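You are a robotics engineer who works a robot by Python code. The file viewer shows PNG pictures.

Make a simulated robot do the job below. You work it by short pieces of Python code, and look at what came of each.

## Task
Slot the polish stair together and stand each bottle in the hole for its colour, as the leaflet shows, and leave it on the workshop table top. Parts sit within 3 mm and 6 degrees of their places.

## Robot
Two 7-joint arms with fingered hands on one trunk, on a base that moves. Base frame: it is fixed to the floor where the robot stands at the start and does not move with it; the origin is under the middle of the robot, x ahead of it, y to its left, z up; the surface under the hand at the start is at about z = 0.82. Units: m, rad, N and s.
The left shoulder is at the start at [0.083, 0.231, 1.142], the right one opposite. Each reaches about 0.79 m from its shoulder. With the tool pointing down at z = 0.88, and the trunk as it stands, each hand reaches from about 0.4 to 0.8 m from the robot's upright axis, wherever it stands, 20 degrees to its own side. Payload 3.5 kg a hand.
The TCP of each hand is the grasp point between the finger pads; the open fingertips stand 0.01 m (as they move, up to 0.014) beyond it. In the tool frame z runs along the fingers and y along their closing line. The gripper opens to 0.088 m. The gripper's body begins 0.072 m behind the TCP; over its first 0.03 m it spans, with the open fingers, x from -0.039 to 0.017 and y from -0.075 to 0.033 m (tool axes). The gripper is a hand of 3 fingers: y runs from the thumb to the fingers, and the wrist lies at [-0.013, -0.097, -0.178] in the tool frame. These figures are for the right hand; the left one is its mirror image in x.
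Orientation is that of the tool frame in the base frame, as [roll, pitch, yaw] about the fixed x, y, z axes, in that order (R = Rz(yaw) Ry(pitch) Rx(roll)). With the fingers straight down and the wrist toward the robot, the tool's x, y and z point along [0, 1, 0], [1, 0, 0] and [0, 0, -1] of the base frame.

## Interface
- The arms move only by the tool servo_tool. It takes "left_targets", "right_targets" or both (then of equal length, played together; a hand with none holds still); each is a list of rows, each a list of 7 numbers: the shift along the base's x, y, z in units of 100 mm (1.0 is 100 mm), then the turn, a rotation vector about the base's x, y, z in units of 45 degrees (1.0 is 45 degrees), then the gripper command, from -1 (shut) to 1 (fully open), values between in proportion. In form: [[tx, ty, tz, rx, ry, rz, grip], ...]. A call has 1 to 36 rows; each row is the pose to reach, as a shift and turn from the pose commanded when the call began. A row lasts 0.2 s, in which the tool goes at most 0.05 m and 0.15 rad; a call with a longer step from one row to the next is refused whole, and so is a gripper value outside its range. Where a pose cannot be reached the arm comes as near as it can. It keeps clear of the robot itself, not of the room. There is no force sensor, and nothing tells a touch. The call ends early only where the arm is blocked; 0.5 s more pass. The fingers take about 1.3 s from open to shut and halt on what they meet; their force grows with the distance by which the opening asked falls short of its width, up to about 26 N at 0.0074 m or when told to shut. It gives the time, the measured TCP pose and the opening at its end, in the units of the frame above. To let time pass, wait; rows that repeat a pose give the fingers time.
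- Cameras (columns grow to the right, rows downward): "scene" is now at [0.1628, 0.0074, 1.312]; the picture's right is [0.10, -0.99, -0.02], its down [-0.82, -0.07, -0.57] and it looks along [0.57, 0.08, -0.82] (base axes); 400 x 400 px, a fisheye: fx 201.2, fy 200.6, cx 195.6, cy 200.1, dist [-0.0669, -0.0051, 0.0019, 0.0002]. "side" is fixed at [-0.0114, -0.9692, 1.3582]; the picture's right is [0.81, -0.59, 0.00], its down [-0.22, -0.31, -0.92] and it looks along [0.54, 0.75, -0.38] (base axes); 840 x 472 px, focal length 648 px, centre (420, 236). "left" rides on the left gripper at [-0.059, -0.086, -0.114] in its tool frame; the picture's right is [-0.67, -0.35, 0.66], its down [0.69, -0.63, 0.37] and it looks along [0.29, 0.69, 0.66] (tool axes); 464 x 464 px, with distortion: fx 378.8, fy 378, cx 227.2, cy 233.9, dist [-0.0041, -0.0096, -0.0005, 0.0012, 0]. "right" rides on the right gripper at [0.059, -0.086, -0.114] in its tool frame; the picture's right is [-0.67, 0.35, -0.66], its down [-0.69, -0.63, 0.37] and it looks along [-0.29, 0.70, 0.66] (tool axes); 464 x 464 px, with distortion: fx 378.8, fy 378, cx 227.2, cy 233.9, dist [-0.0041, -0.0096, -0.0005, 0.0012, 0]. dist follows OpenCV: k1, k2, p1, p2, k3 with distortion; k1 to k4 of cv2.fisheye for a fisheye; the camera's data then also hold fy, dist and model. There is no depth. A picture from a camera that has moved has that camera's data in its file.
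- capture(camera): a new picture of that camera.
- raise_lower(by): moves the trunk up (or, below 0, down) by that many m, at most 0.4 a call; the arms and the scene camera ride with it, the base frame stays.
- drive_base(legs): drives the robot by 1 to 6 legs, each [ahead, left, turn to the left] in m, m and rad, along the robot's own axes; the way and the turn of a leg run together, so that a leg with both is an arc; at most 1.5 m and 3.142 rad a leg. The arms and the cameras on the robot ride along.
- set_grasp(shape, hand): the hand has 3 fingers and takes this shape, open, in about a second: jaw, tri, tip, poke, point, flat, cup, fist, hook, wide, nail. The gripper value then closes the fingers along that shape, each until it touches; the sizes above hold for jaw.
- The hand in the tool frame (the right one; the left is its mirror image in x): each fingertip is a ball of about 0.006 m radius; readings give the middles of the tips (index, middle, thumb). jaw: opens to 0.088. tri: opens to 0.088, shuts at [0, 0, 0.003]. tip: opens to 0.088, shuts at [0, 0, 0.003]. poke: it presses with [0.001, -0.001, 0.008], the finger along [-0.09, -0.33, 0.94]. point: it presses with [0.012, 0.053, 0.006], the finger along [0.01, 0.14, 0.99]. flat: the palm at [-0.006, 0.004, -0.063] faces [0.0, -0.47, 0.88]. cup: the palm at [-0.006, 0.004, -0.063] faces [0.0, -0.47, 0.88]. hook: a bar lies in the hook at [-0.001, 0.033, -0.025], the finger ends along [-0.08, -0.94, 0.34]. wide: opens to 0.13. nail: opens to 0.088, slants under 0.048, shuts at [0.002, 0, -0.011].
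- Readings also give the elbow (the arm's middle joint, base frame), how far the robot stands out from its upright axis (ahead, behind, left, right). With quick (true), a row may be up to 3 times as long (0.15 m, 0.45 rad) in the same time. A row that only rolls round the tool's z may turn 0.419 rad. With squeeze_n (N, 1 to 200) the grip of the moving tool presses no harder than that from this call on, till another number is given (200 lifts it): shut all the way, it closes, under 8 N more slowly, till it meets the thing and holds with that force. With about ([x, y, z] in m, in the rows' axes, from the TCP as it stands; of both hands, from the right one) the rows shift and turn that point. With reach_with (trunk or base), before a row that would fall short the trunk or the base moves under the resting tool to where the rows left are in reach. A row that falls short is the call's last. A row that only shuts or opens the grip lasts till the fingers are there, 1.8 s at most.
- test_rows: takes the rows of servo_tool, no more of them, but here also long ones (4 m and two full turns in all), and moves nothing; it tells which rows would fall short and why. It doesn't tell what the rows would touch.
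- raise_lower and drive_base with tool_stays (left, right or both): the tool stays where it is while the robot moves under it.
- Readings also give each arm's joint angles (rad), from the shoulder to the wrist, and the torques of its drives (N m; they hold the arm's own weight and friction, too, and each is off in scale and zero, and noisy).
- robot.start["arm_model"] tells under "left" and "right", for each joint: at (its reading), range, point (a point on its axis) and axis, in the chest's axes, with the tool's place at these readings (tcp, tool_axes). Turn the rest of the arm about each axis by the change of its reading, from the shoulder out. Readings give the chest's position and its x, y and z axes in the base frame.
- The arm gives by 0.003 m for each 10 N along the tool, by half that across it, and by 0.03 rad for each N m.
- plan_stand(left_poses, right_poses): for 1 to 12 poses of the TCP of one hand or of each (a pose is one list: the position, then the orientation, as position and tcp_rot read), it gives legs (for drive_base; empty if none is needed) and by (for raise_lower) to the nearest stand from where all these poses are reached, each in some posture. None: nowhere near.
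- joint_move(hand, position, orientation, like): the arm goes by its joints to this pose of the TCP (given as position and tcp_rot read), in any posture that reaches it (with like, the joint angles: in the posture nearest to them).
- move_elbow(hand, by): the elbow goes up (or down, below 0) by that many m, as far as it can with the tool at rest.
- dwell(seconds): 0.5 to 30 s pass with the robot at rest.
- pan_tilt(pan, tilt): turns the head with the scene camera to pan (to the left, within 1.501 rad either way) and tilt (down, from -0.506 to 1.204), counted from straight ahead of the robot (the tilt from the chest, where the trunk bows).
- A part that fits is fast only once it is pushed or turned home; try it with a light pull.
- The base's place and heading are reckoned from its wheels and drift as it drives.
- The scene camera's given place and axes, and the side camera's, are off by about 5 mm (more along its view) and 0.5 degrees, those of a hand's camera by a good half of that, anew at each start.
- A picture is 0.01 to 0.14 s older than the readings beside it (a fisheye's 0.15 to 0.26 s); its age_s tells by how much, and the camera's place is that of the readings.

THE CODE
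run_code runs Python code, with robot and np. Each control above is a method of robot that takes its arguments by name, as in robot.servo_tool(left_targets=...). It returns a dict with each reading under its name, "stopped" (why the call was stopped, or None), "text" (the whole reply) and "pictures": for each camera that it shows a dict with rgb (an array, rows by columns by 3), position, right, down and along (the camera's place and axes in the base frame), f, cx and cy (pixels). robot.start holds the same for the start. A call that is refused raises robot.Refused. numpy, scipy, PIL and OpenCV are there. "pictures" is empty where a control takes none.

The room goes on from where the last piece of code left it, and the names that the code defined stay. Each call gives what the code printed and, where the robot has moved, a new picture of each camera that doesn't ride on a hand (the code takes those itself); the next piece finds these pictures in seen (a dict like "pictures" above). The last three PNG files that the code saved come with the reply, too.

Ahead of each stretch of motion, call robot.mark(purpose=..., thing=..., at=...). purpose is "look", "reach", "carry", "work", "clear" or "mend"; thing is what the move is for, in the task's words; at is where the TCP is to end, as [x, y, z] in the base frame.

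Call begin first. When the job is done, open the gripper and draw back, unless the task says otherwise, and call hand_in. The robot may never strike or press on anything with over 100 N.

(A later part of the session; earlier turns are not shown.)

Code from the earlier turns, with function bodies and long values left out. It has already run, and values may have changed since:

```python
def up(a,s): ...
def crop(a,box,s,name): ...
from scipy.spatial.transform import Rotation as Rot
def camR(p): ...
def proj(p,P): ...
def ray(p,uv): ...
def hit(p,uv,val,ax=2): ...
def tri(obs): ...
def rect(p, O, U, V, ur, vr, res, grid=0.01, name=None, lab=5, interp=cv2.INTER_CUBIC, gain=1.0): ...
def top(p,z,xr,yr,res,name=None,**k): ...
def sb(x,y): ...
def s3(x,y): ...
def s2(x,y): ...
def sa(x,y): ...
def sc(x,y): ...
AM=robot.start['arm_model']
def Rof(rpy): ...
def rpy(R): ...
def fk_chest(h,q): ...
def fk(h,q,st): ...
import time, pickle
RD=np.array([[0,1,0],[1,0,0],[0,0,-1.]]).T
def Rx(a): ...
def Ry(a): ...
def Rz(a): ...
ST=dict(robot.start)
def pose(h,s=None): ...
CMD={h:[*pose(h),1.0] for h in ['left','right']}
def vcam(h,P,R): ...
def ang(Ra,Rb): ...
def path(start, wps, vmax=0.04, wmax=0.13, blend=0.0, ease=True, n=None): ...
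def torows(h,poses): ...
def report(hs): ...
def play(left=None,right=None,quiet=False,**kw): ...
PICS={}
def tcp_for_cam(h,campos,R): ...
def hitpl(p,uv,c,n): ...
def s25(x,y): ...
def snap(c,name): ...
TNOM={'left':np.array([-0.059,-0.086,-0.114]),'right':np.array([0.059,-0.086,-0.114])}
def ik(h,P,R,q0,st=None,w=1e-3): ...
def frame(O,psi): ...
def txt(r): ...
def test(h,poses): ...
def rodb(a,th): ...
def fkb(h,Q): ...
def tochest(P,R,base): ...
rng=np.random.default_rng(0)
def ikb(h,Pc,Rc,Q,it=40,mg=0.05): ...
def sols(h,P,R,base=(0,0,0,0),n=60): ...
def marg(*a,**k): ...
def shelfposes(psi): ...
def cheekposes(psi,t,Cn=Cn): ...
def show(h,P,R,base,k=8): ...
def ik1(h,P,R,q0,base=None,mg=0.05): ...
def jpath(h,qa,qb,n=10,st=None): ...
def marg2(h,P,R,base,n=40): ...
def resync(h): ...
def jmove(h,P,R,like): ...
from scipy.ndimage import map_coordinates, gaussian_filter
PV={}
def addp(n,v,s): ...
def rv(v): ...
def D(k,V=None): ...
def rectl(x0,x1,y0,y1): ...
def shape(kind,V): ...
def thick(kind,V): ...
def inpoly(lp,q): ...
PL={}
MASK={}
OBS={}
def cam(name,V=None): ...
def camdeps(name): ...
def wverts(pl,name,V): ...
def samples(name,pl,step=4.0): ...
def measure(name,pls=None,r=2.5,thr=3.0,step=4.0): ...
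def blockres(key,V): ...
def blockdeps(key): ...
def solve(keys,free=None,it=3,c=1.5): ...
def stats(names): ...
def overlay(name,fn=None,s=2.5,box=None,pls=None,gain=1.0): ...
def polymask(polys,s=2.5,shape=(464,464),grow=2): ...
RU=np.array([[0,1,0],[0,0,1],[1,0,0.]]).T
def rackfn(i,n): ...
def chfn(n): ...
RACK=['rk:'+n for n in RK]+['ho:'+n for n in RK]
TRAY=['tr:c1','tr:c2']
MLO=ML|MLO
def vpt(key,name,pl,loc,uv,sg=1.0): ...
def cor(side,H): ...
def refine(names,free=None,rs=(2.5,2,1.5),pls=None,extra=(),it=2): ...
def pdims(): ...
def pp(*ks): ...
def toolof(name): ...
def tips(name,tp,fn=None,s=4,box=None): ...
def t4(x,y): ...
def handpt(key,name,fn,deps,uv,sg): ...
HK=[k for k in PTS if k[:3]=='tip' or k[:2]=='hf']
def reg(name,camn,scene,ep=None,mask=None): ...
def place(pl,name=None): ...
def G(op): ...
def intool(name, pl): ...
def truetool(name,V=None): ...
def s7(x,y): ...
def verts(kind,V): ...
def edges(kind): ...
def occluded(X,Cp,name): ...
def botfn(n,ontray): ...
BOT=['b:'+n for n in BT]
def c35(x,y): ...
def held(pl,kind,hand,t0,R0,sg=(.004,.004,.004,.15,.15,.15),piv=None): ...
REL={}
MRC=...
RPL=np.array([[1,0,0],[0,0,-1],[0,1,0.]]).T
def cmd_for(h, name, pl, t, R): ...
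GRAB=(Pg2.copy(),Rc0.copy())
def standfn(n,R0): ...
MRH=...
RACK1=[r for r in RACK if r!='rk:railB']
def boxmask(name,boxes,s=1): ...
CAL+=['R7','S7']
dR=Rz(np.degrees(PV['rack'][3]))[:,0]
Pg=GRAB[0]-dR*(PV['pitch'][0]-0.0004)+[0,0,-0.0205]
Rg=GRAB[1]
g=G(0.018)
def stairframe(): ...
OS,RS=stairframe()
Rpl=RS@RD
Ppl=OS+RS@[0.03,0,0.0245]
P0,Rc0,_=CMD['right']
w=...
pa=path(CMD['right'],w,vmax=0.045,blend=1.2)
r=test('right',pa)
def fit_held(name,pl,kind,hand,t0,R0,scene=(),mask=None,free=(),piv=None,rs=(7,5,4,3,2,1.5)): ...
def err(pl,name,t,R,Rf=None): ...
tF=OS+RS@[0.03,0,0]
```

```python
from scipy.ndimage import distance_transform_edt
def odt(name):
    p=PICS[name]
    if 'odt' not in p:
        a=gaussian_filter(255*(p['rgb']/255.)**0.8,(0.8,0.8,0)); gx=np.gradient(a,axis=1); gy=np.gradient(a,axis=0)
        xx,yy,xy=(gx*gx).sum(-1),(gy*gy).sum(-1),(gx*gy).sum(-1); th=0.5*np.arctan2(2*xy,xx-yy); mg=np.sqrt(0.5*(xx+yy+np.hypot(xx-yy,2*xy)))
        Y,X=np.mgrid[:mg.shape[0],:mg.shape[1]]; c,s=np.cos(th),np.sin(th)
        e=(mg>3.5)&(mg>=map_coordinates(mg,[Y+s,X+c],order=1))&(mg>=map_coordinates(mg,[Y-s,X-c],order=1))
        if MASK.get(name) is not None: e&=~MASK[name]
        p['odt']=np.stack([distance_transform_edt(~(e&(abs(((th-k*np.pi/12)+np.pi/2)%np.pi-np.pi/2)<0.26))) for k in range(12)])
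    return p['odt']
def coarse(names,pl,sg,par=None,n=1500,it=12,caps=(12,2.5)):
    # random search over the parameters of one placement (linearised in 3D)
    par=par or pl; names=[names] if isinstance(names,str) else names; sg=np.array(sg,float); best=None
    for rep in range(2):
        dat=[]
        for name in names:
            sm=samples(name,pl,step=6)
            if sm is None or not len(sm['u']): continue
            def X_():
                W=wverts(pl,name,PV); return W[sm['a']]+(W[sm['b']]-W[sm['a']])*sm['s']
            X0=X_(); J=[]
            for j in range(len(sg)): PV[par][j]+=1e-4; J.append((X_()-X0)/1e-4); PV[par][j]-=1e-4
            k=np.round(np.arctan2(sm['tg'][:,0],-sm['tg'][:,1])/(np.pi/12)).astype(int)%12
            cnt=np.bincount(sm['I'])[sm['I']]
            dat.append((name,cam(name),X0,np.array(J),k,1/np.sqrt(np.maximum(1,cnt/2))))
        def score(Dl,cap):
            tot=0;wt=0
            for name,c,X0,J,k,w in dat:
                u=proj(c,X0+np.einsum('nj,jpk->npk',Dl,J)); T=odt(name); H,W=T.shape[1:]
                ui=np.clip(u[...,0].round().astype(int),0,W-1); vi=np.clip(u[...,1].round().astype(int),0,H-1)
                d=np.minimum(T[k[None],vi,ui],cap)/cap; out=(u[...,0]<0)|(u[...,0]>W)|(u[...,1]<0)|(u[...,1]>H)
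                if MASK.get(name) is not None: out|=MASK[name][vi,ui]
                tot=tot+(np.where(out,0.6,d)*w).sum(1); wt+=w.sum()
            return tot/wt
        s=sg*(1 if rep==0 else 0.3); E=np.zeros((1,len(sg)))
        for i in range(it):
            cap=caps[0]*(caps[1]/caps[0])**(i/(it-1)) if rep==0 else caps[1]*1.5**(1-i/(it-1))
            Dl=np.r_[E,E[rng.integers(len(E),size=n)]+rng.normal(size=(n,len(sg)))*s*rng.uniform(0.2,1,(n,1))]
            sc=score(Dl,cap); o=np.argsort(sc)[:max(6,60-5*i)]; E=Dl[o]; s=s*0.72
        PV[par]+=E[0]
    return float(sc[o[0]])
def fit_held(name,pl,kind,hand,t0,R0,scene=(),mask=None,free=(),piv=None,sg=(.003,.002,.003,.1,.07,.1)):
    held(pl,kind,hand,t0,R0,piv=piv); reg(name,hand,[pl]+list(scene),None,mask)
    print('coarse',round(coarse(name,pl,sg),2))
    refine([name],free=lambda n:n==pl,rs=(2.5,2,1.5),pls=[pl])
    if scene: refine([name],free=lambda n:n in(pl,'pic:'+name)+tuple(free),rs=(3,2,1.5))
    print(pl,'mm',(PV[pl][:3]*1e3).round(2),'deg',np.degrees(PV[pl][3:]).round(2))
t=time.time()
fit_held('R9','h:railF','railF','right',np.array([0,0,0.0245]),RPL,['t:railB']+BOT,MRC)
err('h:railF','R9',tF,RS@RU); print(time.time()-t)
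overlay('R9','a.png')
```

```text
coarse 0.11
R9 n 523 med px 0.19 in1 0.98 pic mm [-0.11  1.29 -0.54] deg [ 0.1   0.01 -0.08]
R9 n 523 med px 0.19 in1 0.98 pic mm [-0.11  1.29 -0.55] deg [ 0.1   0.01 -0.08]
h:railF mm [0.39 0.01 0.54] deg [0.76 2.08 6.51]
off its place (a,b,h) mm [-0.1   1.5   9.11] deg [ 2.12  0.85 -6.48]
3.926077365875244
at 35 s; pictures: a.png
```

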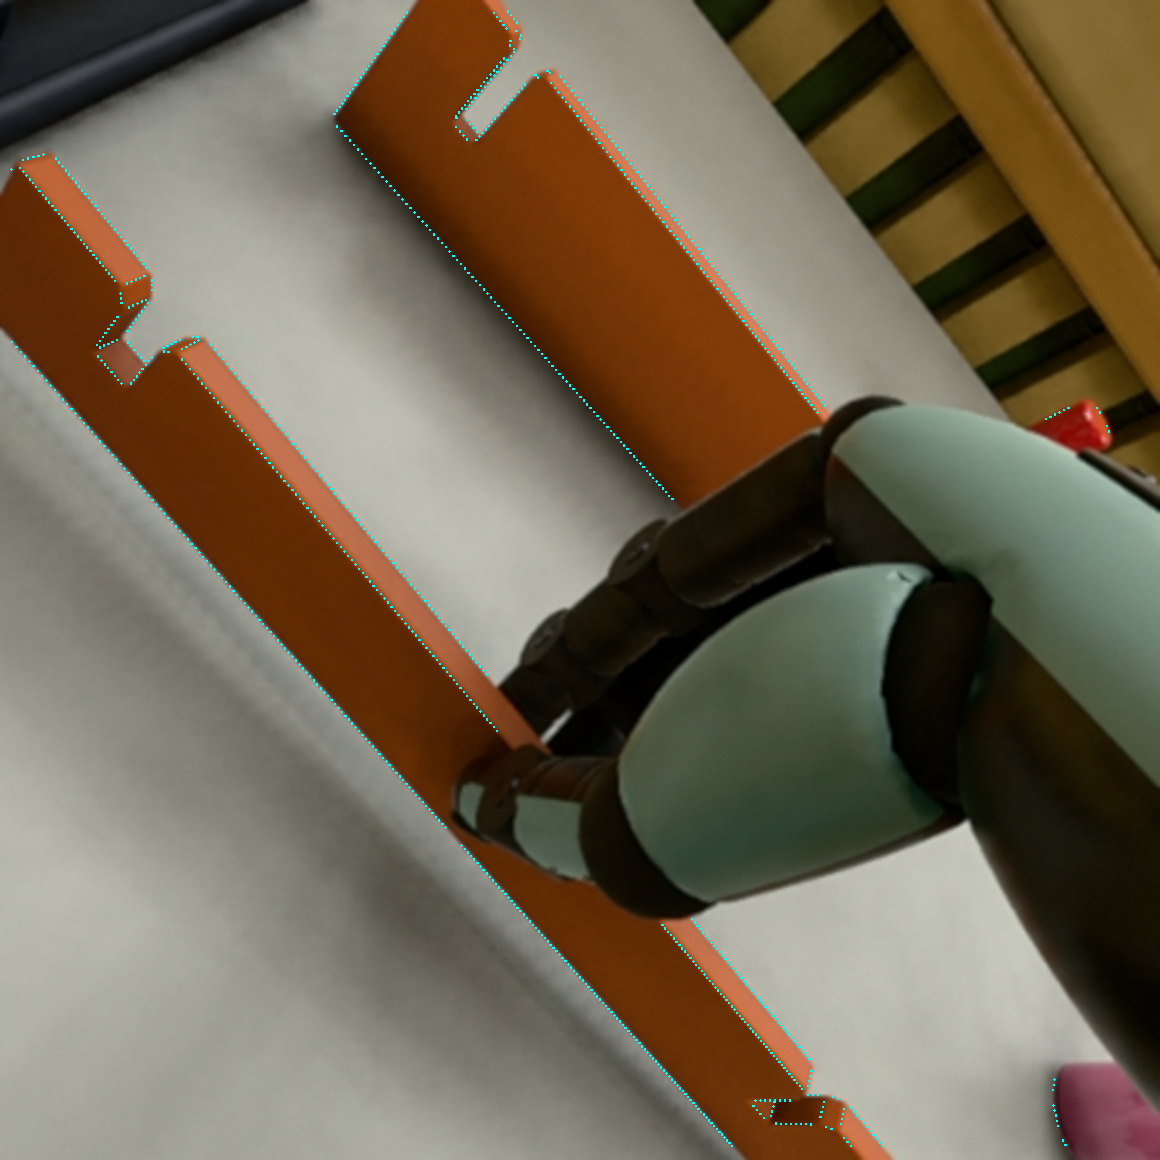

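```python
RUS=RS@RU
P1,R1_=cmd_for('right','R9','h:railF',tF+[0,0,0.0022],RUS)
play(right=path(CMD['right'],[(P1,R1_,-1,0.004)],wmax=0.04)); print(ST['right_fingertips'])
snap('right','R10')
fit_held('R10','h:railF10','railF','right',*REL['h:railF'](PV),['t:railB']+BOT,MRC)
err('h:railF10','R10',tF,RUS)
overlay('R10','a.png',s=2)
```

```text
right pos [0.3636 0.2427 0.8503] err mm [0.6 0.6 2. ] rot err deg [-0.05  0.18  0.08] open 0.0031 q [1.356, 0.148, -1.23, 1.688, 1.196, -2.07, 2.149]
t 35.9
[[0.0055, 0.0055, 0.0038], [-0.0089, 0.005, 0.004], [0.0017, -0.0082, 0.0019]]
coarse 0.11
R10 n 332 med px 0.23 in1 1.00 pic mm [0. 0. 0.] deg [0. 0. 0.]
R10 n 502 med px 0.20 in1 0.98 pic mm [-1.2  -0.33 -0.68] deg [-0.04  0.07  0.04]
h:railF10 mm [-0.25  0.05  0.09] deg [ 0.43  1.02 -0.55]
off its place (a,b,h) mm [ 0.28 -0.41  4.46] deg [0.77 0.71 0.62]
at 36 s; pictures: scene, side, a.png
```

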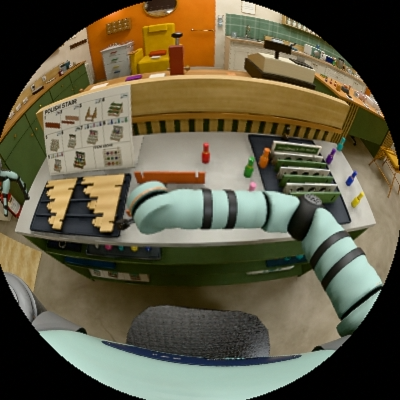

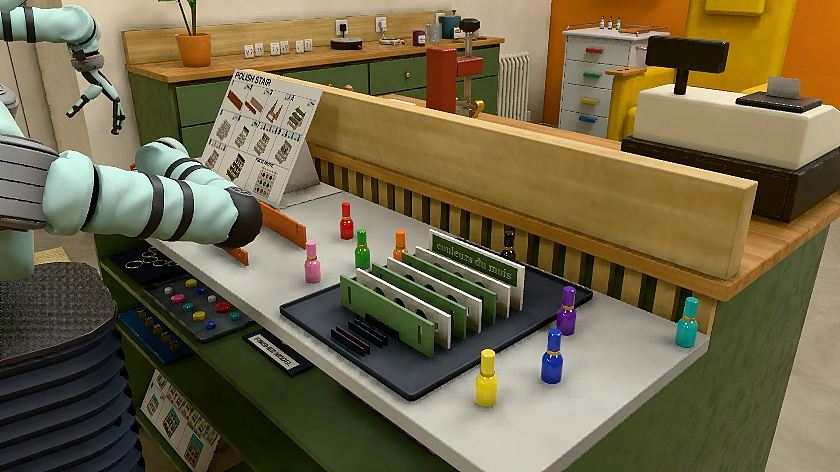

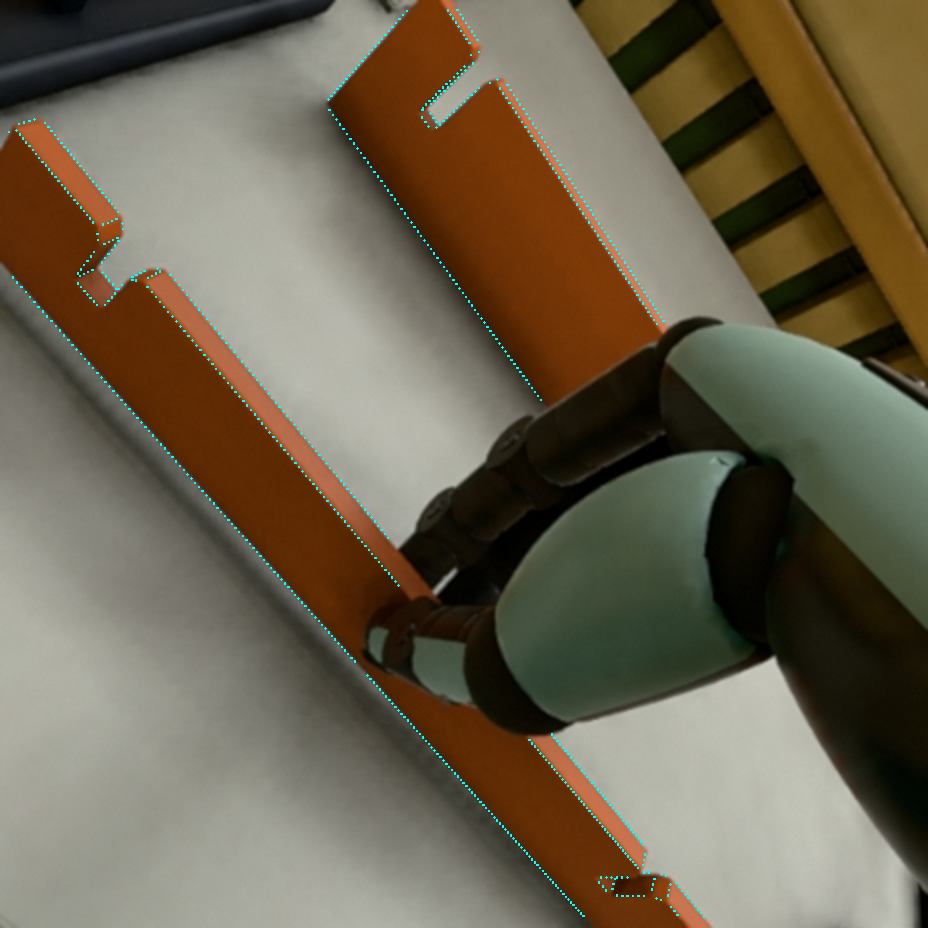

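```python
P1,R1_=cmd_for('right','R10','h:railF10',tF+[0,0,-0.0003],RUS)
play(right=path(CMD['right'],[(P1,R1_,-1,0.0025)],wmax=0.04)); print(ST['right_fingertips'])
snap('right','R11')
fit_held('R11','h:railF11','railF','right',*REL['h:railF10'](PV),['t:railB']+BOT,MRC)
err('h:railF11','R11',tF,RUS)
overlay('R11','a.png',s=2)
```

```text
right pos [0.3631 0.2426 0.8449] err mm [ 0.7 -0.2  1.3] rot err deg [0.   0.13 0.22] open 0.0031 q [1.353, 0.136, -1.244, 1.672, 1.178, -2.073, 2.157]
t 37.0
[[0.0055, 0.0055, 0.0038], [-0.0089, 0.005, 0.004], [0.0017, -0.0082, 0.0019]]
coarse 0.1
R11 n 332 med px 0.29 in1 0.98 pic mm [0. 0. 0.] deg [0. 0. 0.]
R11 n 498 med px 0.23 in1 0.97 pic mm [ 0.72 -0.01 -0.3 ] deg [-0.01 -0.05  0.03]
h:railF11 mm [-0.03 -0.06 -0.29] deg [-0.08 -0.27 -0.02]
off its place (a,b,h) mm [0.65 0.44 0.05] deg [-0.13 -0.09 -0.  ]
at 37 s; pictures: scene, side, a.png
```

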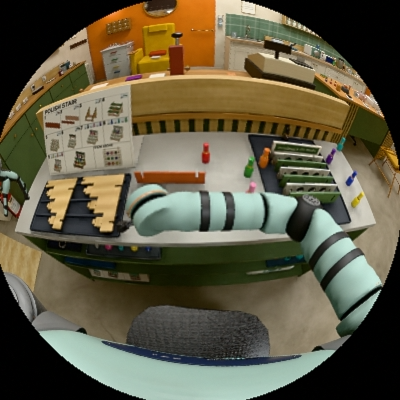

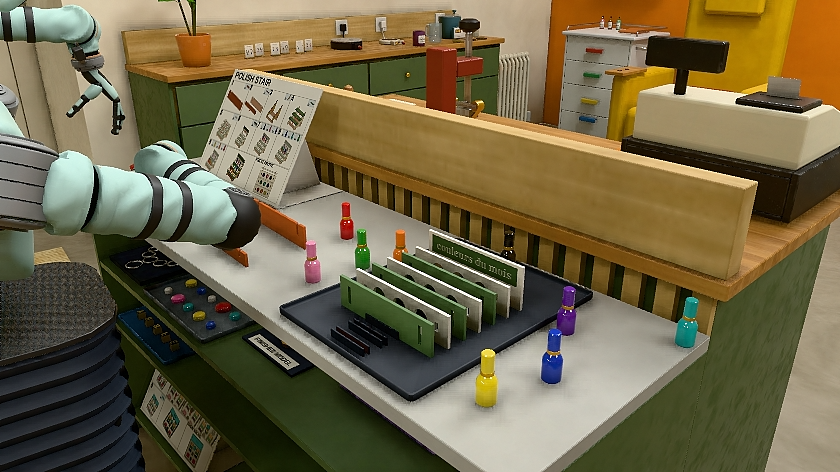

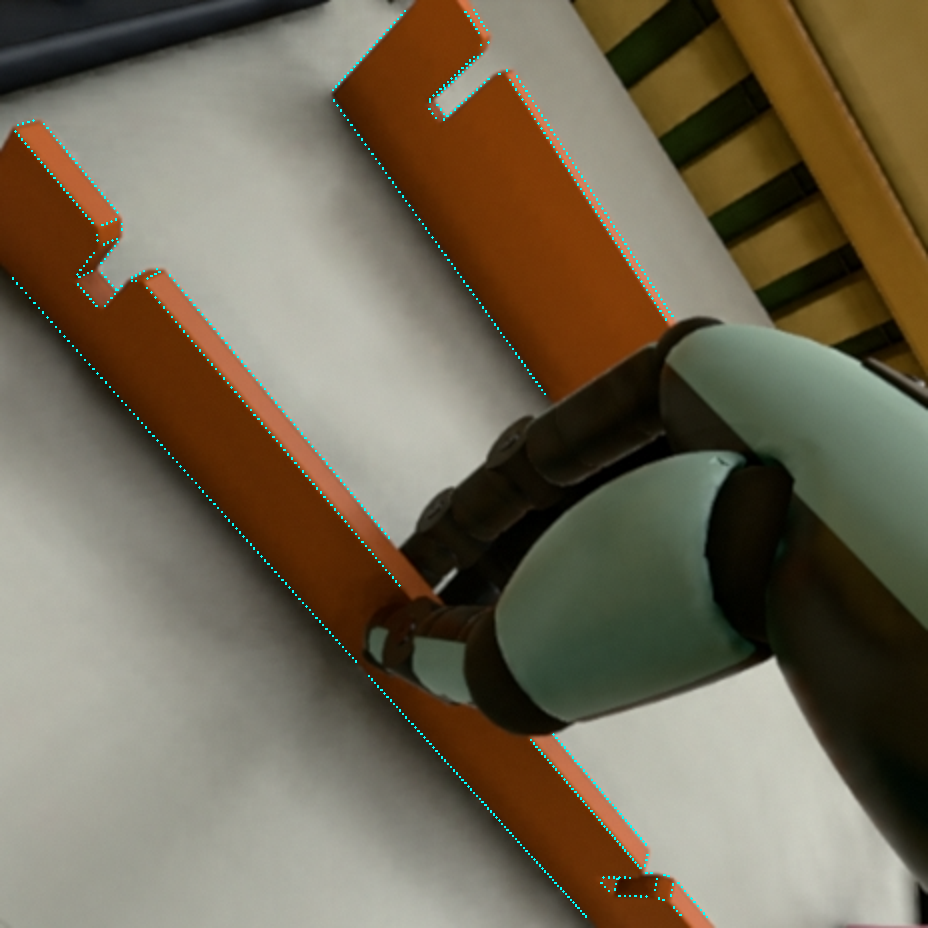

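```python
P0,R0_,_=CMD['right']
Pu=P0+[-0.01,-0.025,0.085]
robot.mark(purpose='clear',thing='front rail',at=Pu.tolist())
w=[(P0,R0_,G(0.008)),(P0,R0_,G(0.016)),(P0,R0_,G(0.024))]
w+=path(w[-1],[(P0+[0,0,0.035],R0_,G(0.024),0.02),(Pu,Rz(6)@RD,G(0.020))],blend=0.8,vmax=0.035)
play(right=w)
snap('right','R12'); snap('side','S12'); snap('scene','C12')
addp('t:railF',[tF[0],tF[1],PV['t:railB'][2]],[.01,.01,.05]); PL['t:railF']=('railF',standfn('t:railF',RU),['t:railF','zt'])
RAILS=['t:railB','t:railF']
reg('R12','right',RAILS+BOT,None,MRH)
print(coarse('R12','t:railF',[.002,.002,.02]))
refine(['R12'],free=lambda n:n in('t:railF','pic:R12'),rs=(3,2,1.5))
err('t:railF',None,tF,RUS); overlay('R12','a.png',s=2)
```

```text
right pos [0.3491 0.2178 0.9278] err mm [-3.3  0.  -0.8] rot err deg [-0.05 -0.04 -0.14] open 0.0186 q [1.489, 0.244, -1.134, 1.864, 1.55, -2.334, 2.443]
t 40.7
0.05510053775045843
R12 n 435 med px 0.12 in1 0.93 pic mm [ 0.14  0.23 -0.42] deg [ 0.01  0.02 -0.05]
off its place (a,b,h) mm [ 0.04 -0.08  0.  ] deg [0.   0.   0.12]
at 41 s; pictures: scene, side, a.png
```

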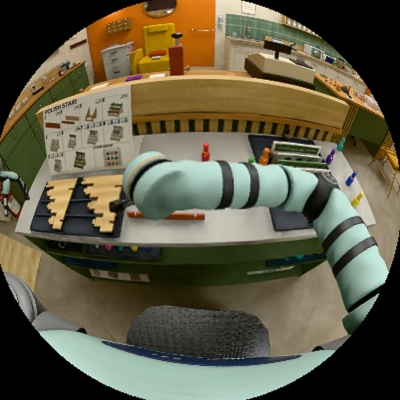

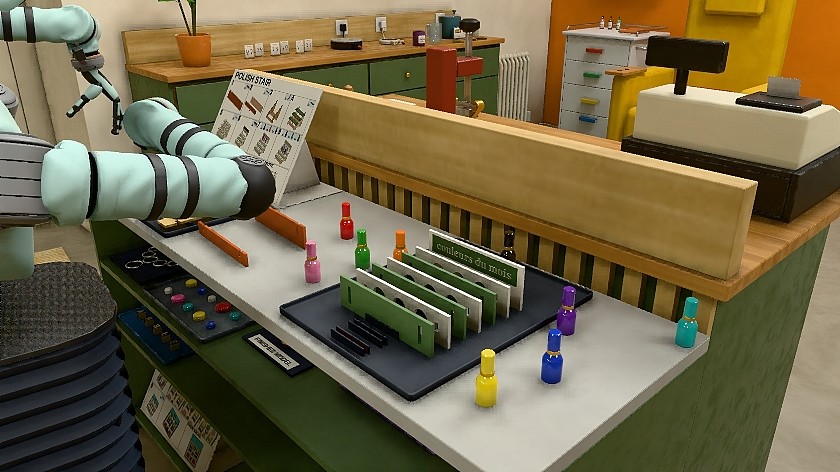

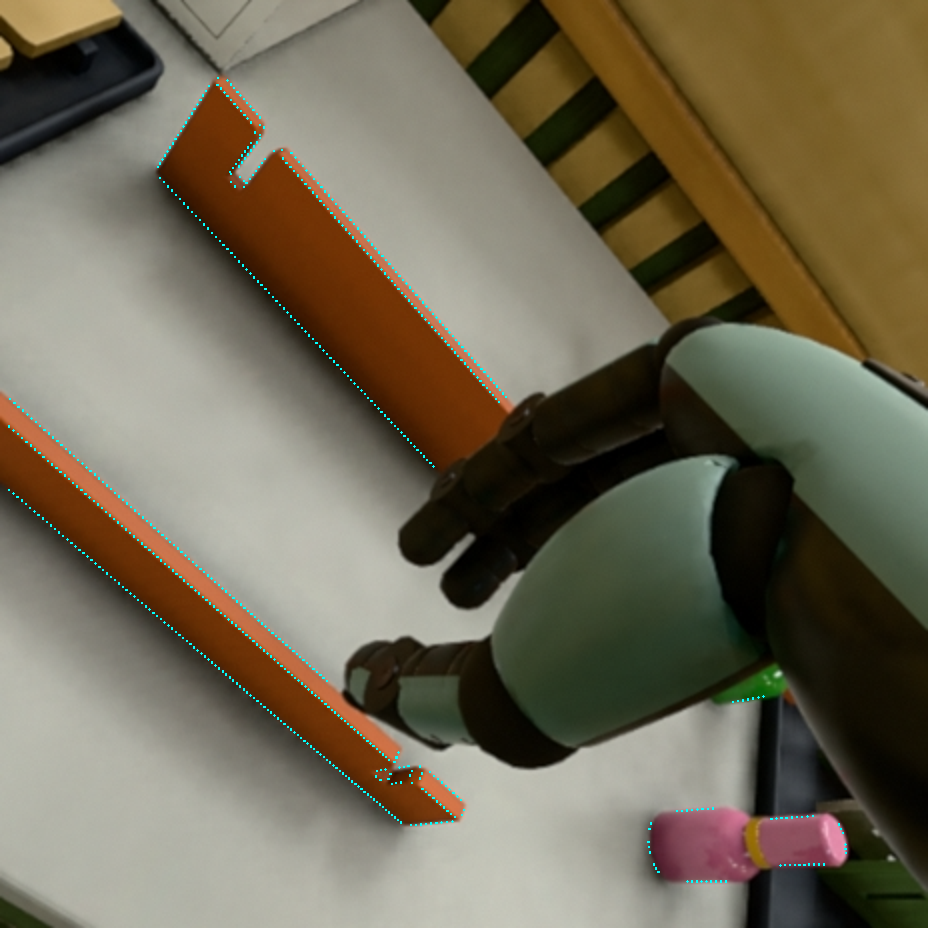

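```python
reg('R12','right',RAILS+BOT+['tr:c1'],None,MRH); reg('S12','side',RAILS); reg('C12','scene',RAILS)
c1t,c1R=place('tr:c1')
def s9(x,y): return (130+(x+.5)/9-.5,160+(y+.5)/9-.5)
X,e=tri([(cam('LA'),s25(678,3)),(cam('R12'),s2(158,64)),(cam('S2'),s9(1172,425))]); print('rim corner',(X-c1t)@c1R,X,e)
crop(PICS['R12']['rgb'],(0,0,120,90),8,'a.png'); crop((255*(PICS['LA']['rgb']/255.)**.6).astype(np.uint8),(220,0,330,70),9,'b.png')
BASE=(-0.0716,0.1139,0,0); TL=20
def cheek_place(b,dz=0,t=TL): return OS+RS@[0.1725,b,0.124+dz],RS@Rx(90-t)@RD
LW=[]
for b in (0.085,-0.085):
    for dz in (0,0.06):
        P,R=cheek_place(b,dz); q,e=ik1('left',P,R,[1.8,0.3,-1.8,1.2,1.7,-2.4,1.8]); pts=fk('left',q,ST)[2]; print(b,dz,q.round(2),e,pts[3],pts[5])
        LW+=[pts[3]+(pts[5]-pts[3])*s for s in np.linspace(0,1,5)]+[P,(P+pts[5])/2,P+R@TNOM['left']]
LW=np.array(LW)
TG=np.array([OS+RS@[a,b,h] for b in (.085,-.085) for a,h in ((0,0.05),(0.03,0.0),(0.16,0.02),(0.21,0.08))])
res=[]; q0=np.array([0.9,1.0,-0.8,2.0,1.5,-1.3,0.5]); rg=np.array(AM['right']['range'])
for _ in range(6000):
    R=Rz(rng.uniform(10,100))@Ry(rng.uniform(-45,5))@Rx(rng.uniform(-25,25))@RD; P=rng.uniform([0.25,-0.2,0.9],[0.40,0.0,1.02])
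    v=vcam('right',P,R); uv=proj(v,TG)
    if uv.min()<15 or uv.max()>449 or MRH[uv[:,1].astype(int),uv[:,0].astype(int)].any(): continue
    q,e=ik1('right',P,R,q0,mg=0.25)
    if e>1e-3 or q[1]>1.5: continue
    pts=fk('right',q,ST)[2]; RW=np.array([P,P+R@[0,0.03,-0.05],(P+pts[5])/2,pts[5],v['position'],(pts[5]+pts[3])/2])
    d=np.linalg.norm(RW[:,None]-LW[None],axis=2).min()
    if d<0.16 or pts[3][2]<0.97: continue
    res.append((np.linalg.norm(TG-v['position'],axis=1).mean(),d,P,R,q,v['position']))
res.sort(key=lambda r:r[0])
for r in res[:8]: print(round(r[0],3),round(r[1],3),r[2],np.degrees(rpy(r[3]@RD.T)).round(),r[4].round(2),r[5])
```

```text
rim corner [ 0.2153 -0.0172 -0.0058] [0.5075 0.3922 0.8351] [array([-1.4, -0.8]), array([1.2, 0.7]), array([-0.7,  0.4])]
0.085 0 [ 1.81  0.61 -1.86  1.57  1.78 -2.52  1.98] 1.1738096631299894e-16 [0.3113 0.3947 1.1616] [0.4144 0.1686 1.0175]
0.085 0.06 [ 1.91  0.68 -1.81  1.63  1.89 -2.6   1.95] 2.8795287950612845e-16 [0.3041 0.4046 1.1985] [0.4144 0.1686 1.0775]
-0.085 0 [ 1.82  0.04 -1.78  0.88  1.81 -2.5   1.76] 7.073481400547399e-17 [0.2905 0.2311 1.1178] [ 0.4271 -0.0009  1.0175]
-0.085 0.06 [ 1.93  0.12 -1.74  0.97  1.95 -2.61  1.8 ] 2.596113411389111e-16 [0.2938 0.2401 1.1594] [ 0.4271 -0.0009  1.0775]
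0.531 0.165 [ 0.3141 -0.116   0.9324] [  0. -33.  58.] [-0.12  1.37  0.05  2.26  2.32 -0.56 -0.83] [ 0.1949 -0.1994  0.9838]
0.535 0.17 [ 0.3336 -0.1358  0.907 ] [ 24. -24.  45.] [ 0.11  1.36 -0.15  2.02  2.51 -0.82 -0.56] [ 0.2366 -0.2229  0.9896]
0.541 0.179 [ 0.2943 -0.1195  0.918 ] [ 20. -28.  47.] [-0.13  1.38  0.02  2.21  2.48 -0.67 -0.67] [ 0.19   -0.2071  0.9906]
0.554 0.176 [ 0.3596 -0.1552  0.92  ] [ 23. -28.  50.] [ 0.22  1.25 -0.12  1.85  2.61 -1.08 -0.57] [ 0.2658 -0.2529  0.994 ]
0.555 0.183 [ 0.3531 -0.1522  0.9059] [ 11. -37.  61.] [ 0.14  1.11 -0.02  1.84  2.61 -1.15 -0.82] [ 0.2534 -0.2594  0.9548]
0.555 0.174 [ 0.3515 -0.1481  0.9166] [ 16. -34.  60.] [ 0.2   1.12 -0.04  1.84  2.61 -1.22 -0.68] [ 0.2599 -0.2578  0.9749]
0.559 0.169 [ 0.3938 -0.1595  0.9331] [-22. -32.  90.] [ 0.3   1.13 -0.05  1.78  2.61 -1.24 -1.2 ] [ 0.2968 -0.2768  0.9586]
0.564 0.185 [ 0.3353 -0.1552  0.9252] [ 20. -31.  52.] [ 0.07  1.23  0.02  1.94  2.61 -1.06 -0.65] [ 0.2373 -0.2549  0.9906]
at 41 s; pictures: a.png, b.png
```

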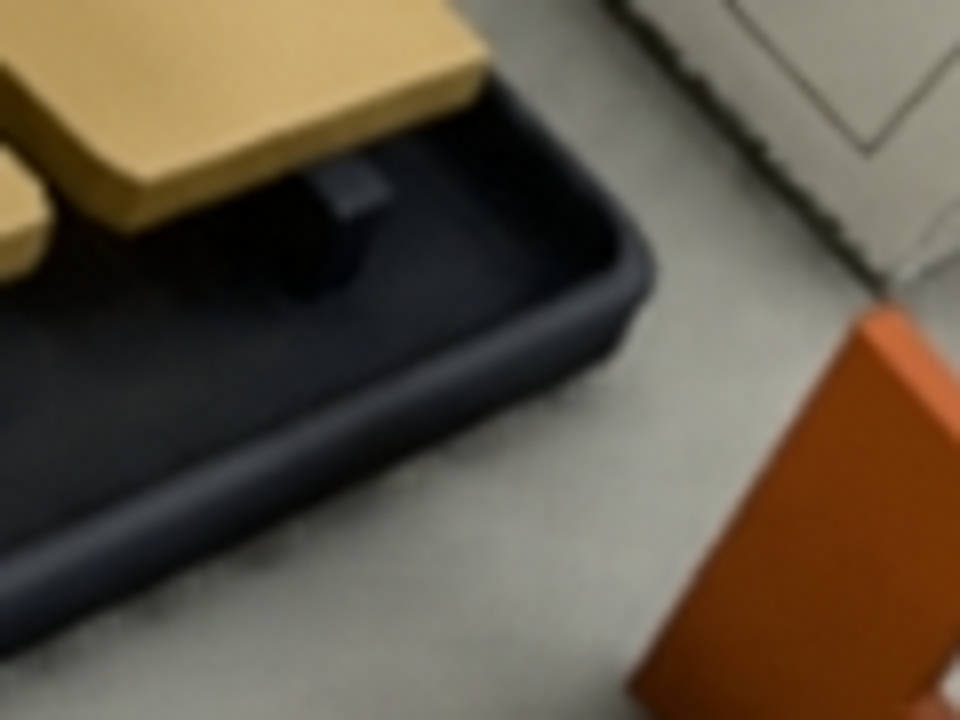

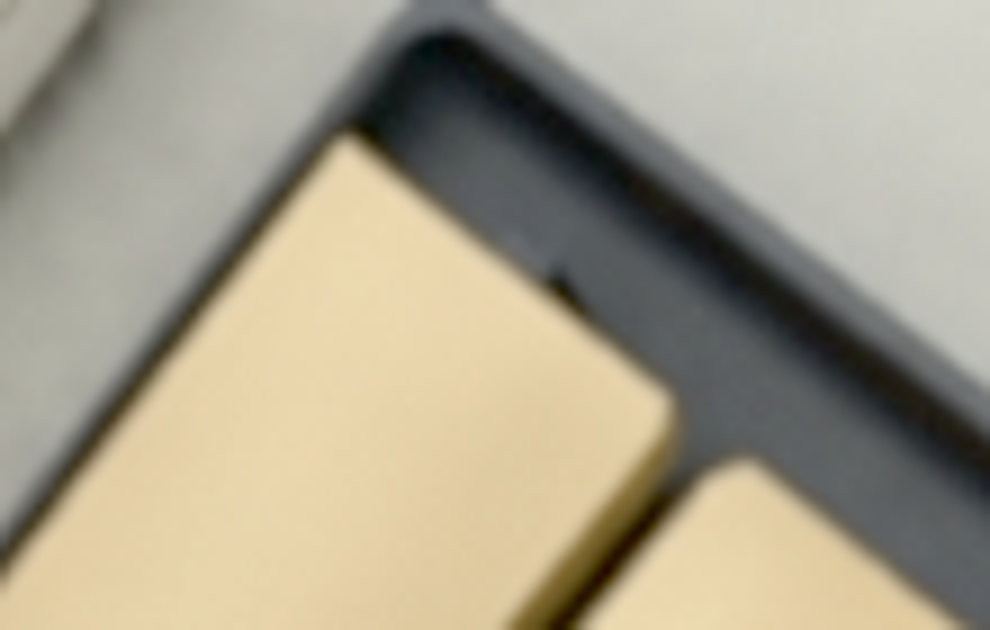

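```python
def cheek_grasp(pl,t,h=0.125,dz=0.0):
    ct,cR=place(pl); R=cR@Rx(-t)@RD
    mid=R@[0.0088,0,0.0025]   # the lower finger's tip
    return ct+cR@[0.1725,h,0]+[0,0,-mid[2]+dz],R
def pivot_path(pl,P,R,g,angs=(10,20,30,45,60)):
    ct,cR=place(pl); pv=ct+[0,0,-0.003]; out=[]
    for a in angs:
        A=cR@Rx(a)@cR.T; out.append((pv+A@(P-pv)+[0,0,0.002+0.010*(a/60)**2],A@R,g))
    return out
T1=12; Pg,Rg=cheek_grasp('tr:c1',T1); print(Pg)
Pc,Rc_=OS+RS@[0.1725,0.085,0.125],RS@Rx(90-T1)@RD
w=[(Pg+[0,0,0.045],Rg,1),(Pg,Rg,1)]+pivot_path('tr:c1',Pg,Rg,-1)+[(Pc+[0,0.01,0.075],Rc_,-1),(Pc+[0,0,0.055],Rc_,-1),(Pc,Rc_,-1)]
print(np.array([x[0] for x in w]))
r=test('left',path(CMD['left'],w,ease=False))
q,e=ik1('left',Pg+[0,0,0.045],Rg,[0.9,1.5,-1.1,1.8,1.4,-0.6,0.9]); print(q,e,fk('left',q,ST)[2][3],ST['left_joint angles'])
for P,R in jpath('left',np.array(ST['left_joint angles']),q,6): print(P,R[:,2])
PO,RO=res[0][2],res[0][3]
pa=path(CMD['right'],[(np.array([0.335,0.05,0.96]),Rz(25)@Ry(-12)@RD,G(0.02)),(PO,RO,G(0.02))],vmax=0.045,blend=1.5); r=test('right',pa)
```

```text
[0.4473 0.528  0.8451]
[[0.4473 0.528  0.8901]
 [0.4473 0.528  0.8451]
 [0.4477 0.5249 0.869 ]
 [0.4486 0.5181 0.8905]
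 [0.4499 0.5078 0.9111]
 [0.4525 0.4866 0.939 ]
 [0.4559 0.4598 0.9617]
 [0.4989 0.3481 1.0207]
 [0.4989 0.3381 1.0007]
 [0.4989 0.3381 0.9457]]
every row is in reach
[ 0.9363  1.6962 -1.0593  1.84    1.5176 -0.667   0.9729] 7.694301049799203e-17 [0.0871 0.6446 1.1599] [1.363, 2.272, -1.251, 1.991, 2.454, -1.627, 0.642]
[0.225  0.6153 1.031 ] [-0.5102 -0.0449 -0.8589]
[0.2683 0.6149 1.0097] [-0.4392 -0.0326 -0.8978]
[0.311  0.6094 0.9866] [-0.3551 -0.0287 -0.9344]
[0.3516 0.5982 0.9624] [-0.2613 -0.0399 -0.9645]
[0.3889 0.5807 0.9376] [-0.1626 -0.0717 -0.9841]
[0.4212 0.5571 0.9133] [-0.0648 -0.1271 -0.9898]
[0.4474 0.5281 0.8901] [ 0.0259 -0.2063 -0.9782]
right hand would fall short: row 6, 7, 8, 9, 10, 11 (row 6: joint 4 at its end (1 is at the shoulder); short by 0.031 m and 0.105 rad; another posture of the arm reaches the last pose; with reach_with the robot looks for a place from which the rows are in reach)
at 41 s; pictures: scene, side
```

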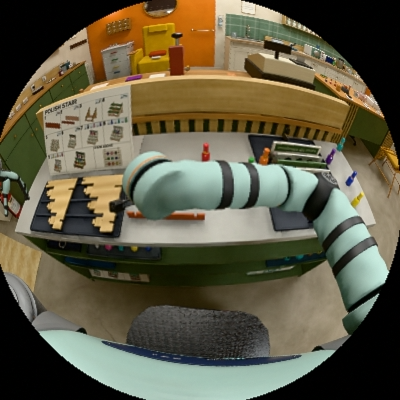

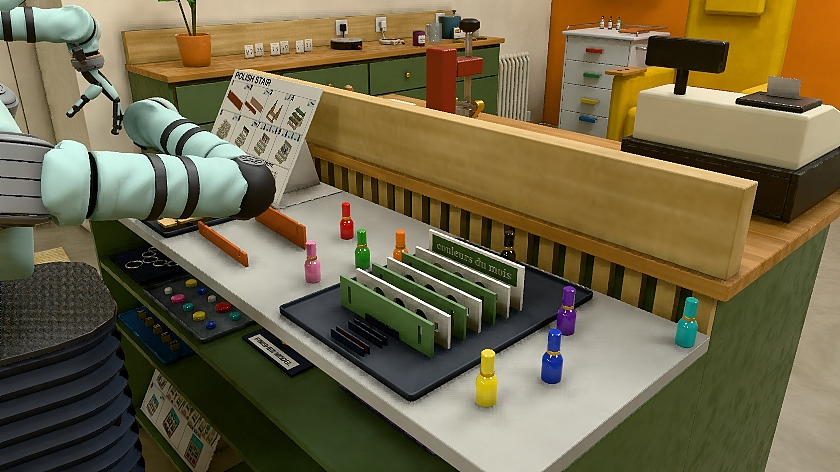

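```python
def jrows(h,P,R,like,g,lift=0.0,n=8,g0=None,**k):
    qa,_=ik1(h,CMD[h][0],CMD[h][1],ST[h+'_joint angles']); qb,e=ik1(h,P,R,like); assert e<1e-3
    jp=jpath(h,qa,qb,n); g0=CMD[h][2] if g0 is None else g0
    return [(p+[0,0,lift*np.sin(np.pi*i/n)],r,g0+(g-g0)*i/n) for i,(p,r) in enumerate(jp)][1:-1]+[(np.array(P),R,g)]
w=jrows('right',PO,RO,res[0][4],G(0.02),lift=0.04); print(np.array([x[0] for x in w]))
pa=path(CMD['right'],w,vmax=0.045,blend=0.7); r=test('right',pa)
```

```text
[[ 0.3336  0.1757  0.9119]
 [ 0.3169  0.1354  0.9107]
 [ 0.3067  0.0934  0.9163]
 [ 0.3023  0.0487  0.9226]
 [ 0.3019  0.0024  0.9271]
 [ 0.304  -0.0428  0.9298]
 [ 0.308  -0.0833  0.9314]
 [ 0.3141 -0.116   0.9324]]
every row is in reach
at 41 s; pictures: scene, side
```

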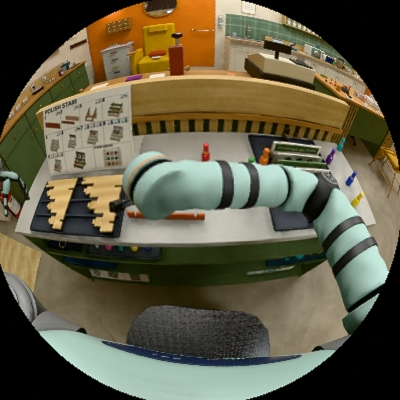

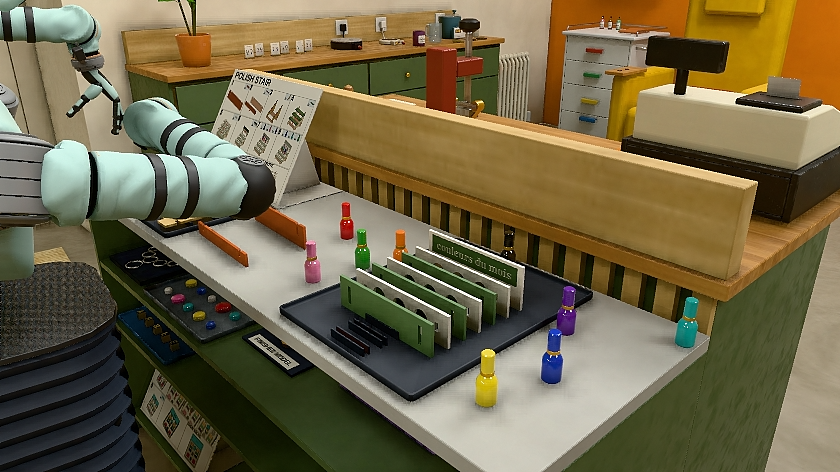

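```python
w=[(p+[0,0,max(0,0.928-p[2])],R,g) for p,R,g in w]
robot.mark(purpose='clear',thing='front rail',at=PO.tolist())
play(right=path(CMD['right'],w,vmax=0.045,blend=0.7))
robot.mark(purpose='reach',thing='left side cheek',at=Pg.tolist())
jmove('left',Pg+[0,0,0.04],Rg,q)
snap('left','L13'); snap('right','R13'); snap('side','S13'); snap('scene','C13')
RACK2=[r for r in RACK1 if r!='rk:railF']
reg('L13','left',TRAY,None,MLO); reg('R13','right',RAILS+TRAY+BOT+RACK2,None,MRH)
overlay('L13','a.png',s=2); overlay('R13','b.png',s=2.5)
```

```text
right pos [ 0.3139 -0.1168  0.9321] err mm [-0.2 -0.8 -0.3] rot err deg [ 0.11 -0.18  0.1 ] open 0.0187 q [0.173, 0.353, 0.487, 2.295, 2.089, -1.887, -0.051]
t 44.9
left pos [0.4476 0.5287 0.885 ] err mm [ 0.3  0.7 -0.1] rot err deg [-0.14  0.41  0.1 ] open 0.0881 q [0.895, 1.696, -1.025, 1.838, 1.525, -0.665, 0.963]
t 46.4 elbow [0.0852, 0.6404, 1.1576]
at 46 s; pictures: scene, side, a.png, b.png
```

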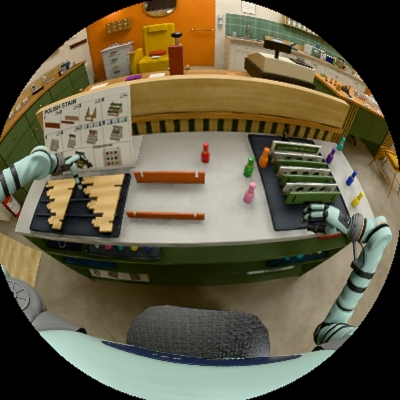

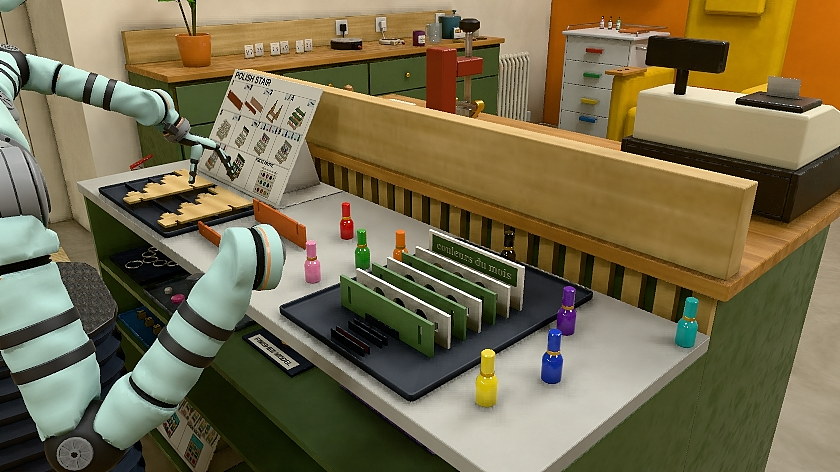

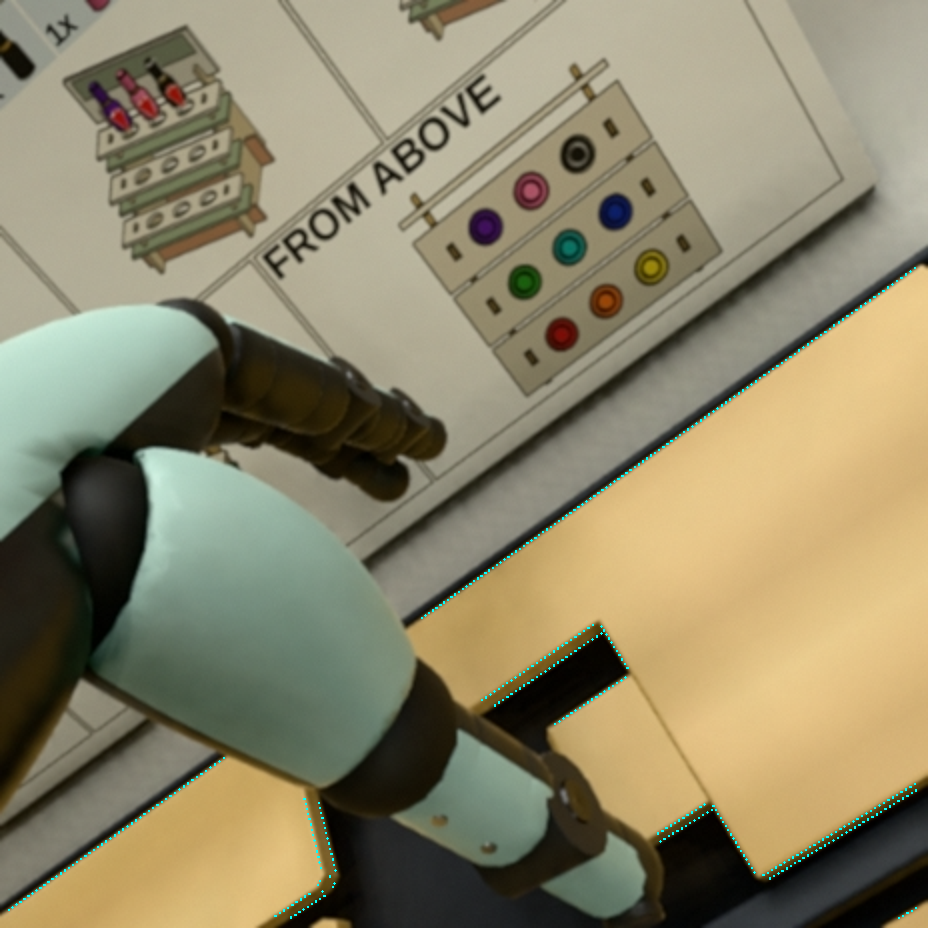

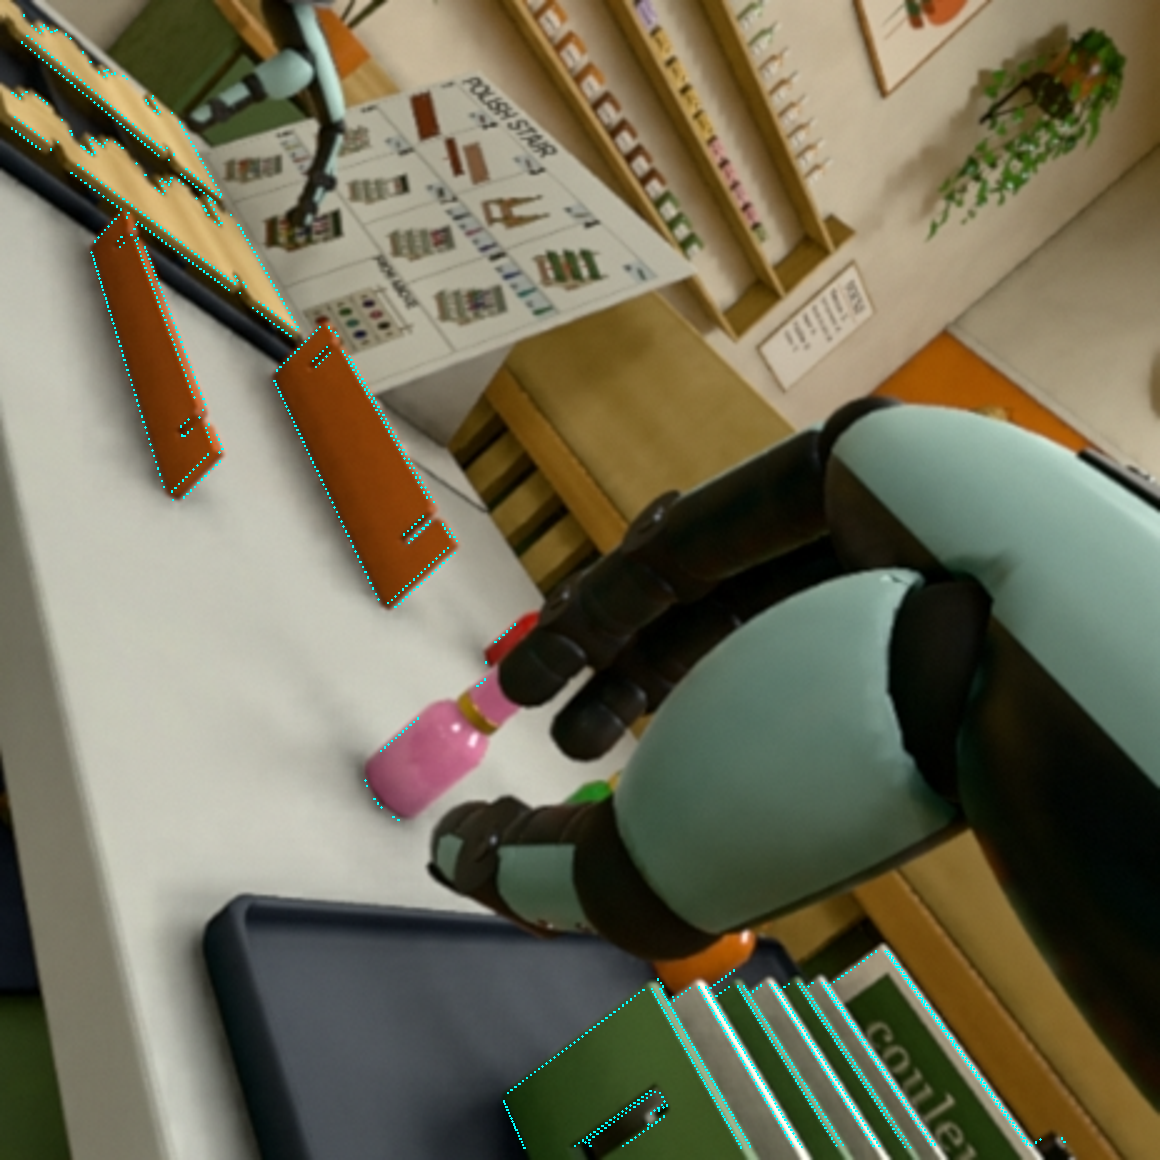

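```python
reg('C13','scene',RAILS+TRAY+RACK2,None,boxmask('C13',[(20,135,95,200),(300,195,400,260)]))
refine(['C13'],free=lambda n:n in('cam:scene',),rs=(2,1.5))
CAL+=['R12','R13','L13','C13']
refine(CAL,rs=(2,1.5),extra=HK)
pp('zt','rack','zc','cam:left','cam:right','cam:side','cam:scene','t:railB','t:railF','tr:c1','tr:c2')
OS,RS=stairframe(); tF=OS+RS@[0.03,0,0]; RUS=RS@RU; err('t:railF',None,tF,RUS)
Pg,Rg=cheek_grasp('tr:c1',T1); Pt,Rt=truetool('L13'); print(Pg,Pt,CMD['left'][0],np.degrees(Rot.from_matrix(Rt@Rg.T).as_rotvec()),ST['left_fingertips'],ST['right_elbow'])
overlay('C13','a.png',s=5,box=(20,120,260,260))
```

```text
C13 n 381 med px 0.40 in1 0.89 pic mm [0. 0. 0.] deg [0. 0. 0.]
L0 n 214 med px 0.17 in1 0.94 pic mm [0.89 0.01 0.48] deg [ 0.   -0.04 -0.02]
R0 n 508 med px 0.09 in1 0.98 pic mm [-0.19 -0.4  -0.35] deg [-0.05 -0.02 -0.03]
R0b n 522 med px 0.10 in1 0.99 pic mm [ 0.13 -0.22  0.39] deg [-0.   -0.04  0.05]
LA n 358 med px 0.10 in1 0.89 pic mm [0.49 0.98 0.1 ] deg [ 0.07 -0.02 -0.01]
LB n 164 med px 0.08 in1 0.99 pic mm [ 0.13 -0.3   0.64] deg [-0.05 -0.02 -0.04]
L1 n 374 med px 0.14 in1 0.93 pic mm [-0.29  0.19 -0.1 ] deg [0.02 0.01 0.06]
R1 n 1052 med px 0.08 in1 0.99 pic mm [ 0.37  0.34 -1.32] deg [-0.01  0.02 -0.01]
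R2 n 1139 med px 0.10 in1 1.00 pic mm [ 0.54  0.42 -0.35] deg [ 0.04  0.03 -0.  ]
S2 n 903 med px 0.11 in1 0.98 pic mm [ 0. -0.  0.] deg [-0. -0. -0.]
R3 n 1270 med px 0.12 in1 0.99 pic mm [-0.18 -0.2   0.41] deg [ 0.03 -0.02  0.02]
R7 n 255 med px 0.14 in1 0.97 pic mm [ 0.17 -0.69  0.57] deg [-0.04  0.01  0.02]
S7 n 53 med px 0.09 in1 0.98 pic mm [-0.  0. -0.] deg [0. 0. 0.]
R12 n 469 med px 0.10 in1 0.93 pic mm [ 0.07 -0.01 -0.13] deg [ 0.    0.04 -0.03]
R13 n 842 med px 0.22 in1 0.97 pic mm [ 0.18  0.14 -0.02] deg [ 0.01 -0.04 -0.01]
L13 n 266 med px 0.08 in1 1.00 pic mm [-0.06  0.06  0.02] deg [0.01 0.04 0.02]
C13 n 380 med px 0.41 in1 0.90 pic mm [ 0.04 -0.01  0.04] deg [-0.   -0.    0.01]
zt [0.8212] +- [0.0006]
rack [ 0.3903 -0.2274  0.826   0.125 ] +- [0.0007 0.0005 0.0006 0.0015]
zc [0.8411] +- [0.0006]
cam:left [-0.001   0.0008  0.0073  0.0065 -0.0025 -0.    ] +- [0.0005 0.0005 0.0006 0.0013 0.001  0.001 ]
cam:right [ 0.0018 -0.0004 -0.0009  0.0012 -0.0011  0.001 ] +- [0.0005 0.0004 0.0006 0.0008 0.0007 0.0006]
cam:side [-0.0008  0.0004 -0.0055  0.0076  0.001   0.0017] +- [0.001  0.0011 0.0009 0.0008 0.0008 0.0007]
cam:scene [ 0.0026 -0.0006  0.0078 -0.0022 -0.0025  0.0071] +- [0.002  0.0025 0.0013 0.0042 0.003  0.0015]
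t:railB [0.4925 0.2523 0.0736] +- [0.0006 0.0003 0.0011]
t:railF [0.3631 0.2425 0.077 ] +- [0.0006 0.0004 0.001 ]
tr:c1 [0.2916 0.3832 0.1242] +- [0.0006 0.0004 0.0012]
tr:c2 [0.2669 0.5819 0.1237] +- [0.0006 0.0004 0.0013]
off its place (a,b,h) mm [ 0.19 -0.19  0.  ] deg [0.   0.   0.19]
[0.4473 0.5286 0.8454] [0.4485 0.5276 0.8858] [0.4473 0.528  0.8851] [-0.2613  0.4615  0.1777] [[-0.0049, 0.0488, 0.0018], [0.0088, 0.0496, 0.0021], [0.001, -0.0502, 0.0012]] [0.0247, -0.2387, 0.8346]
at 46 s; pictures: a.png
```

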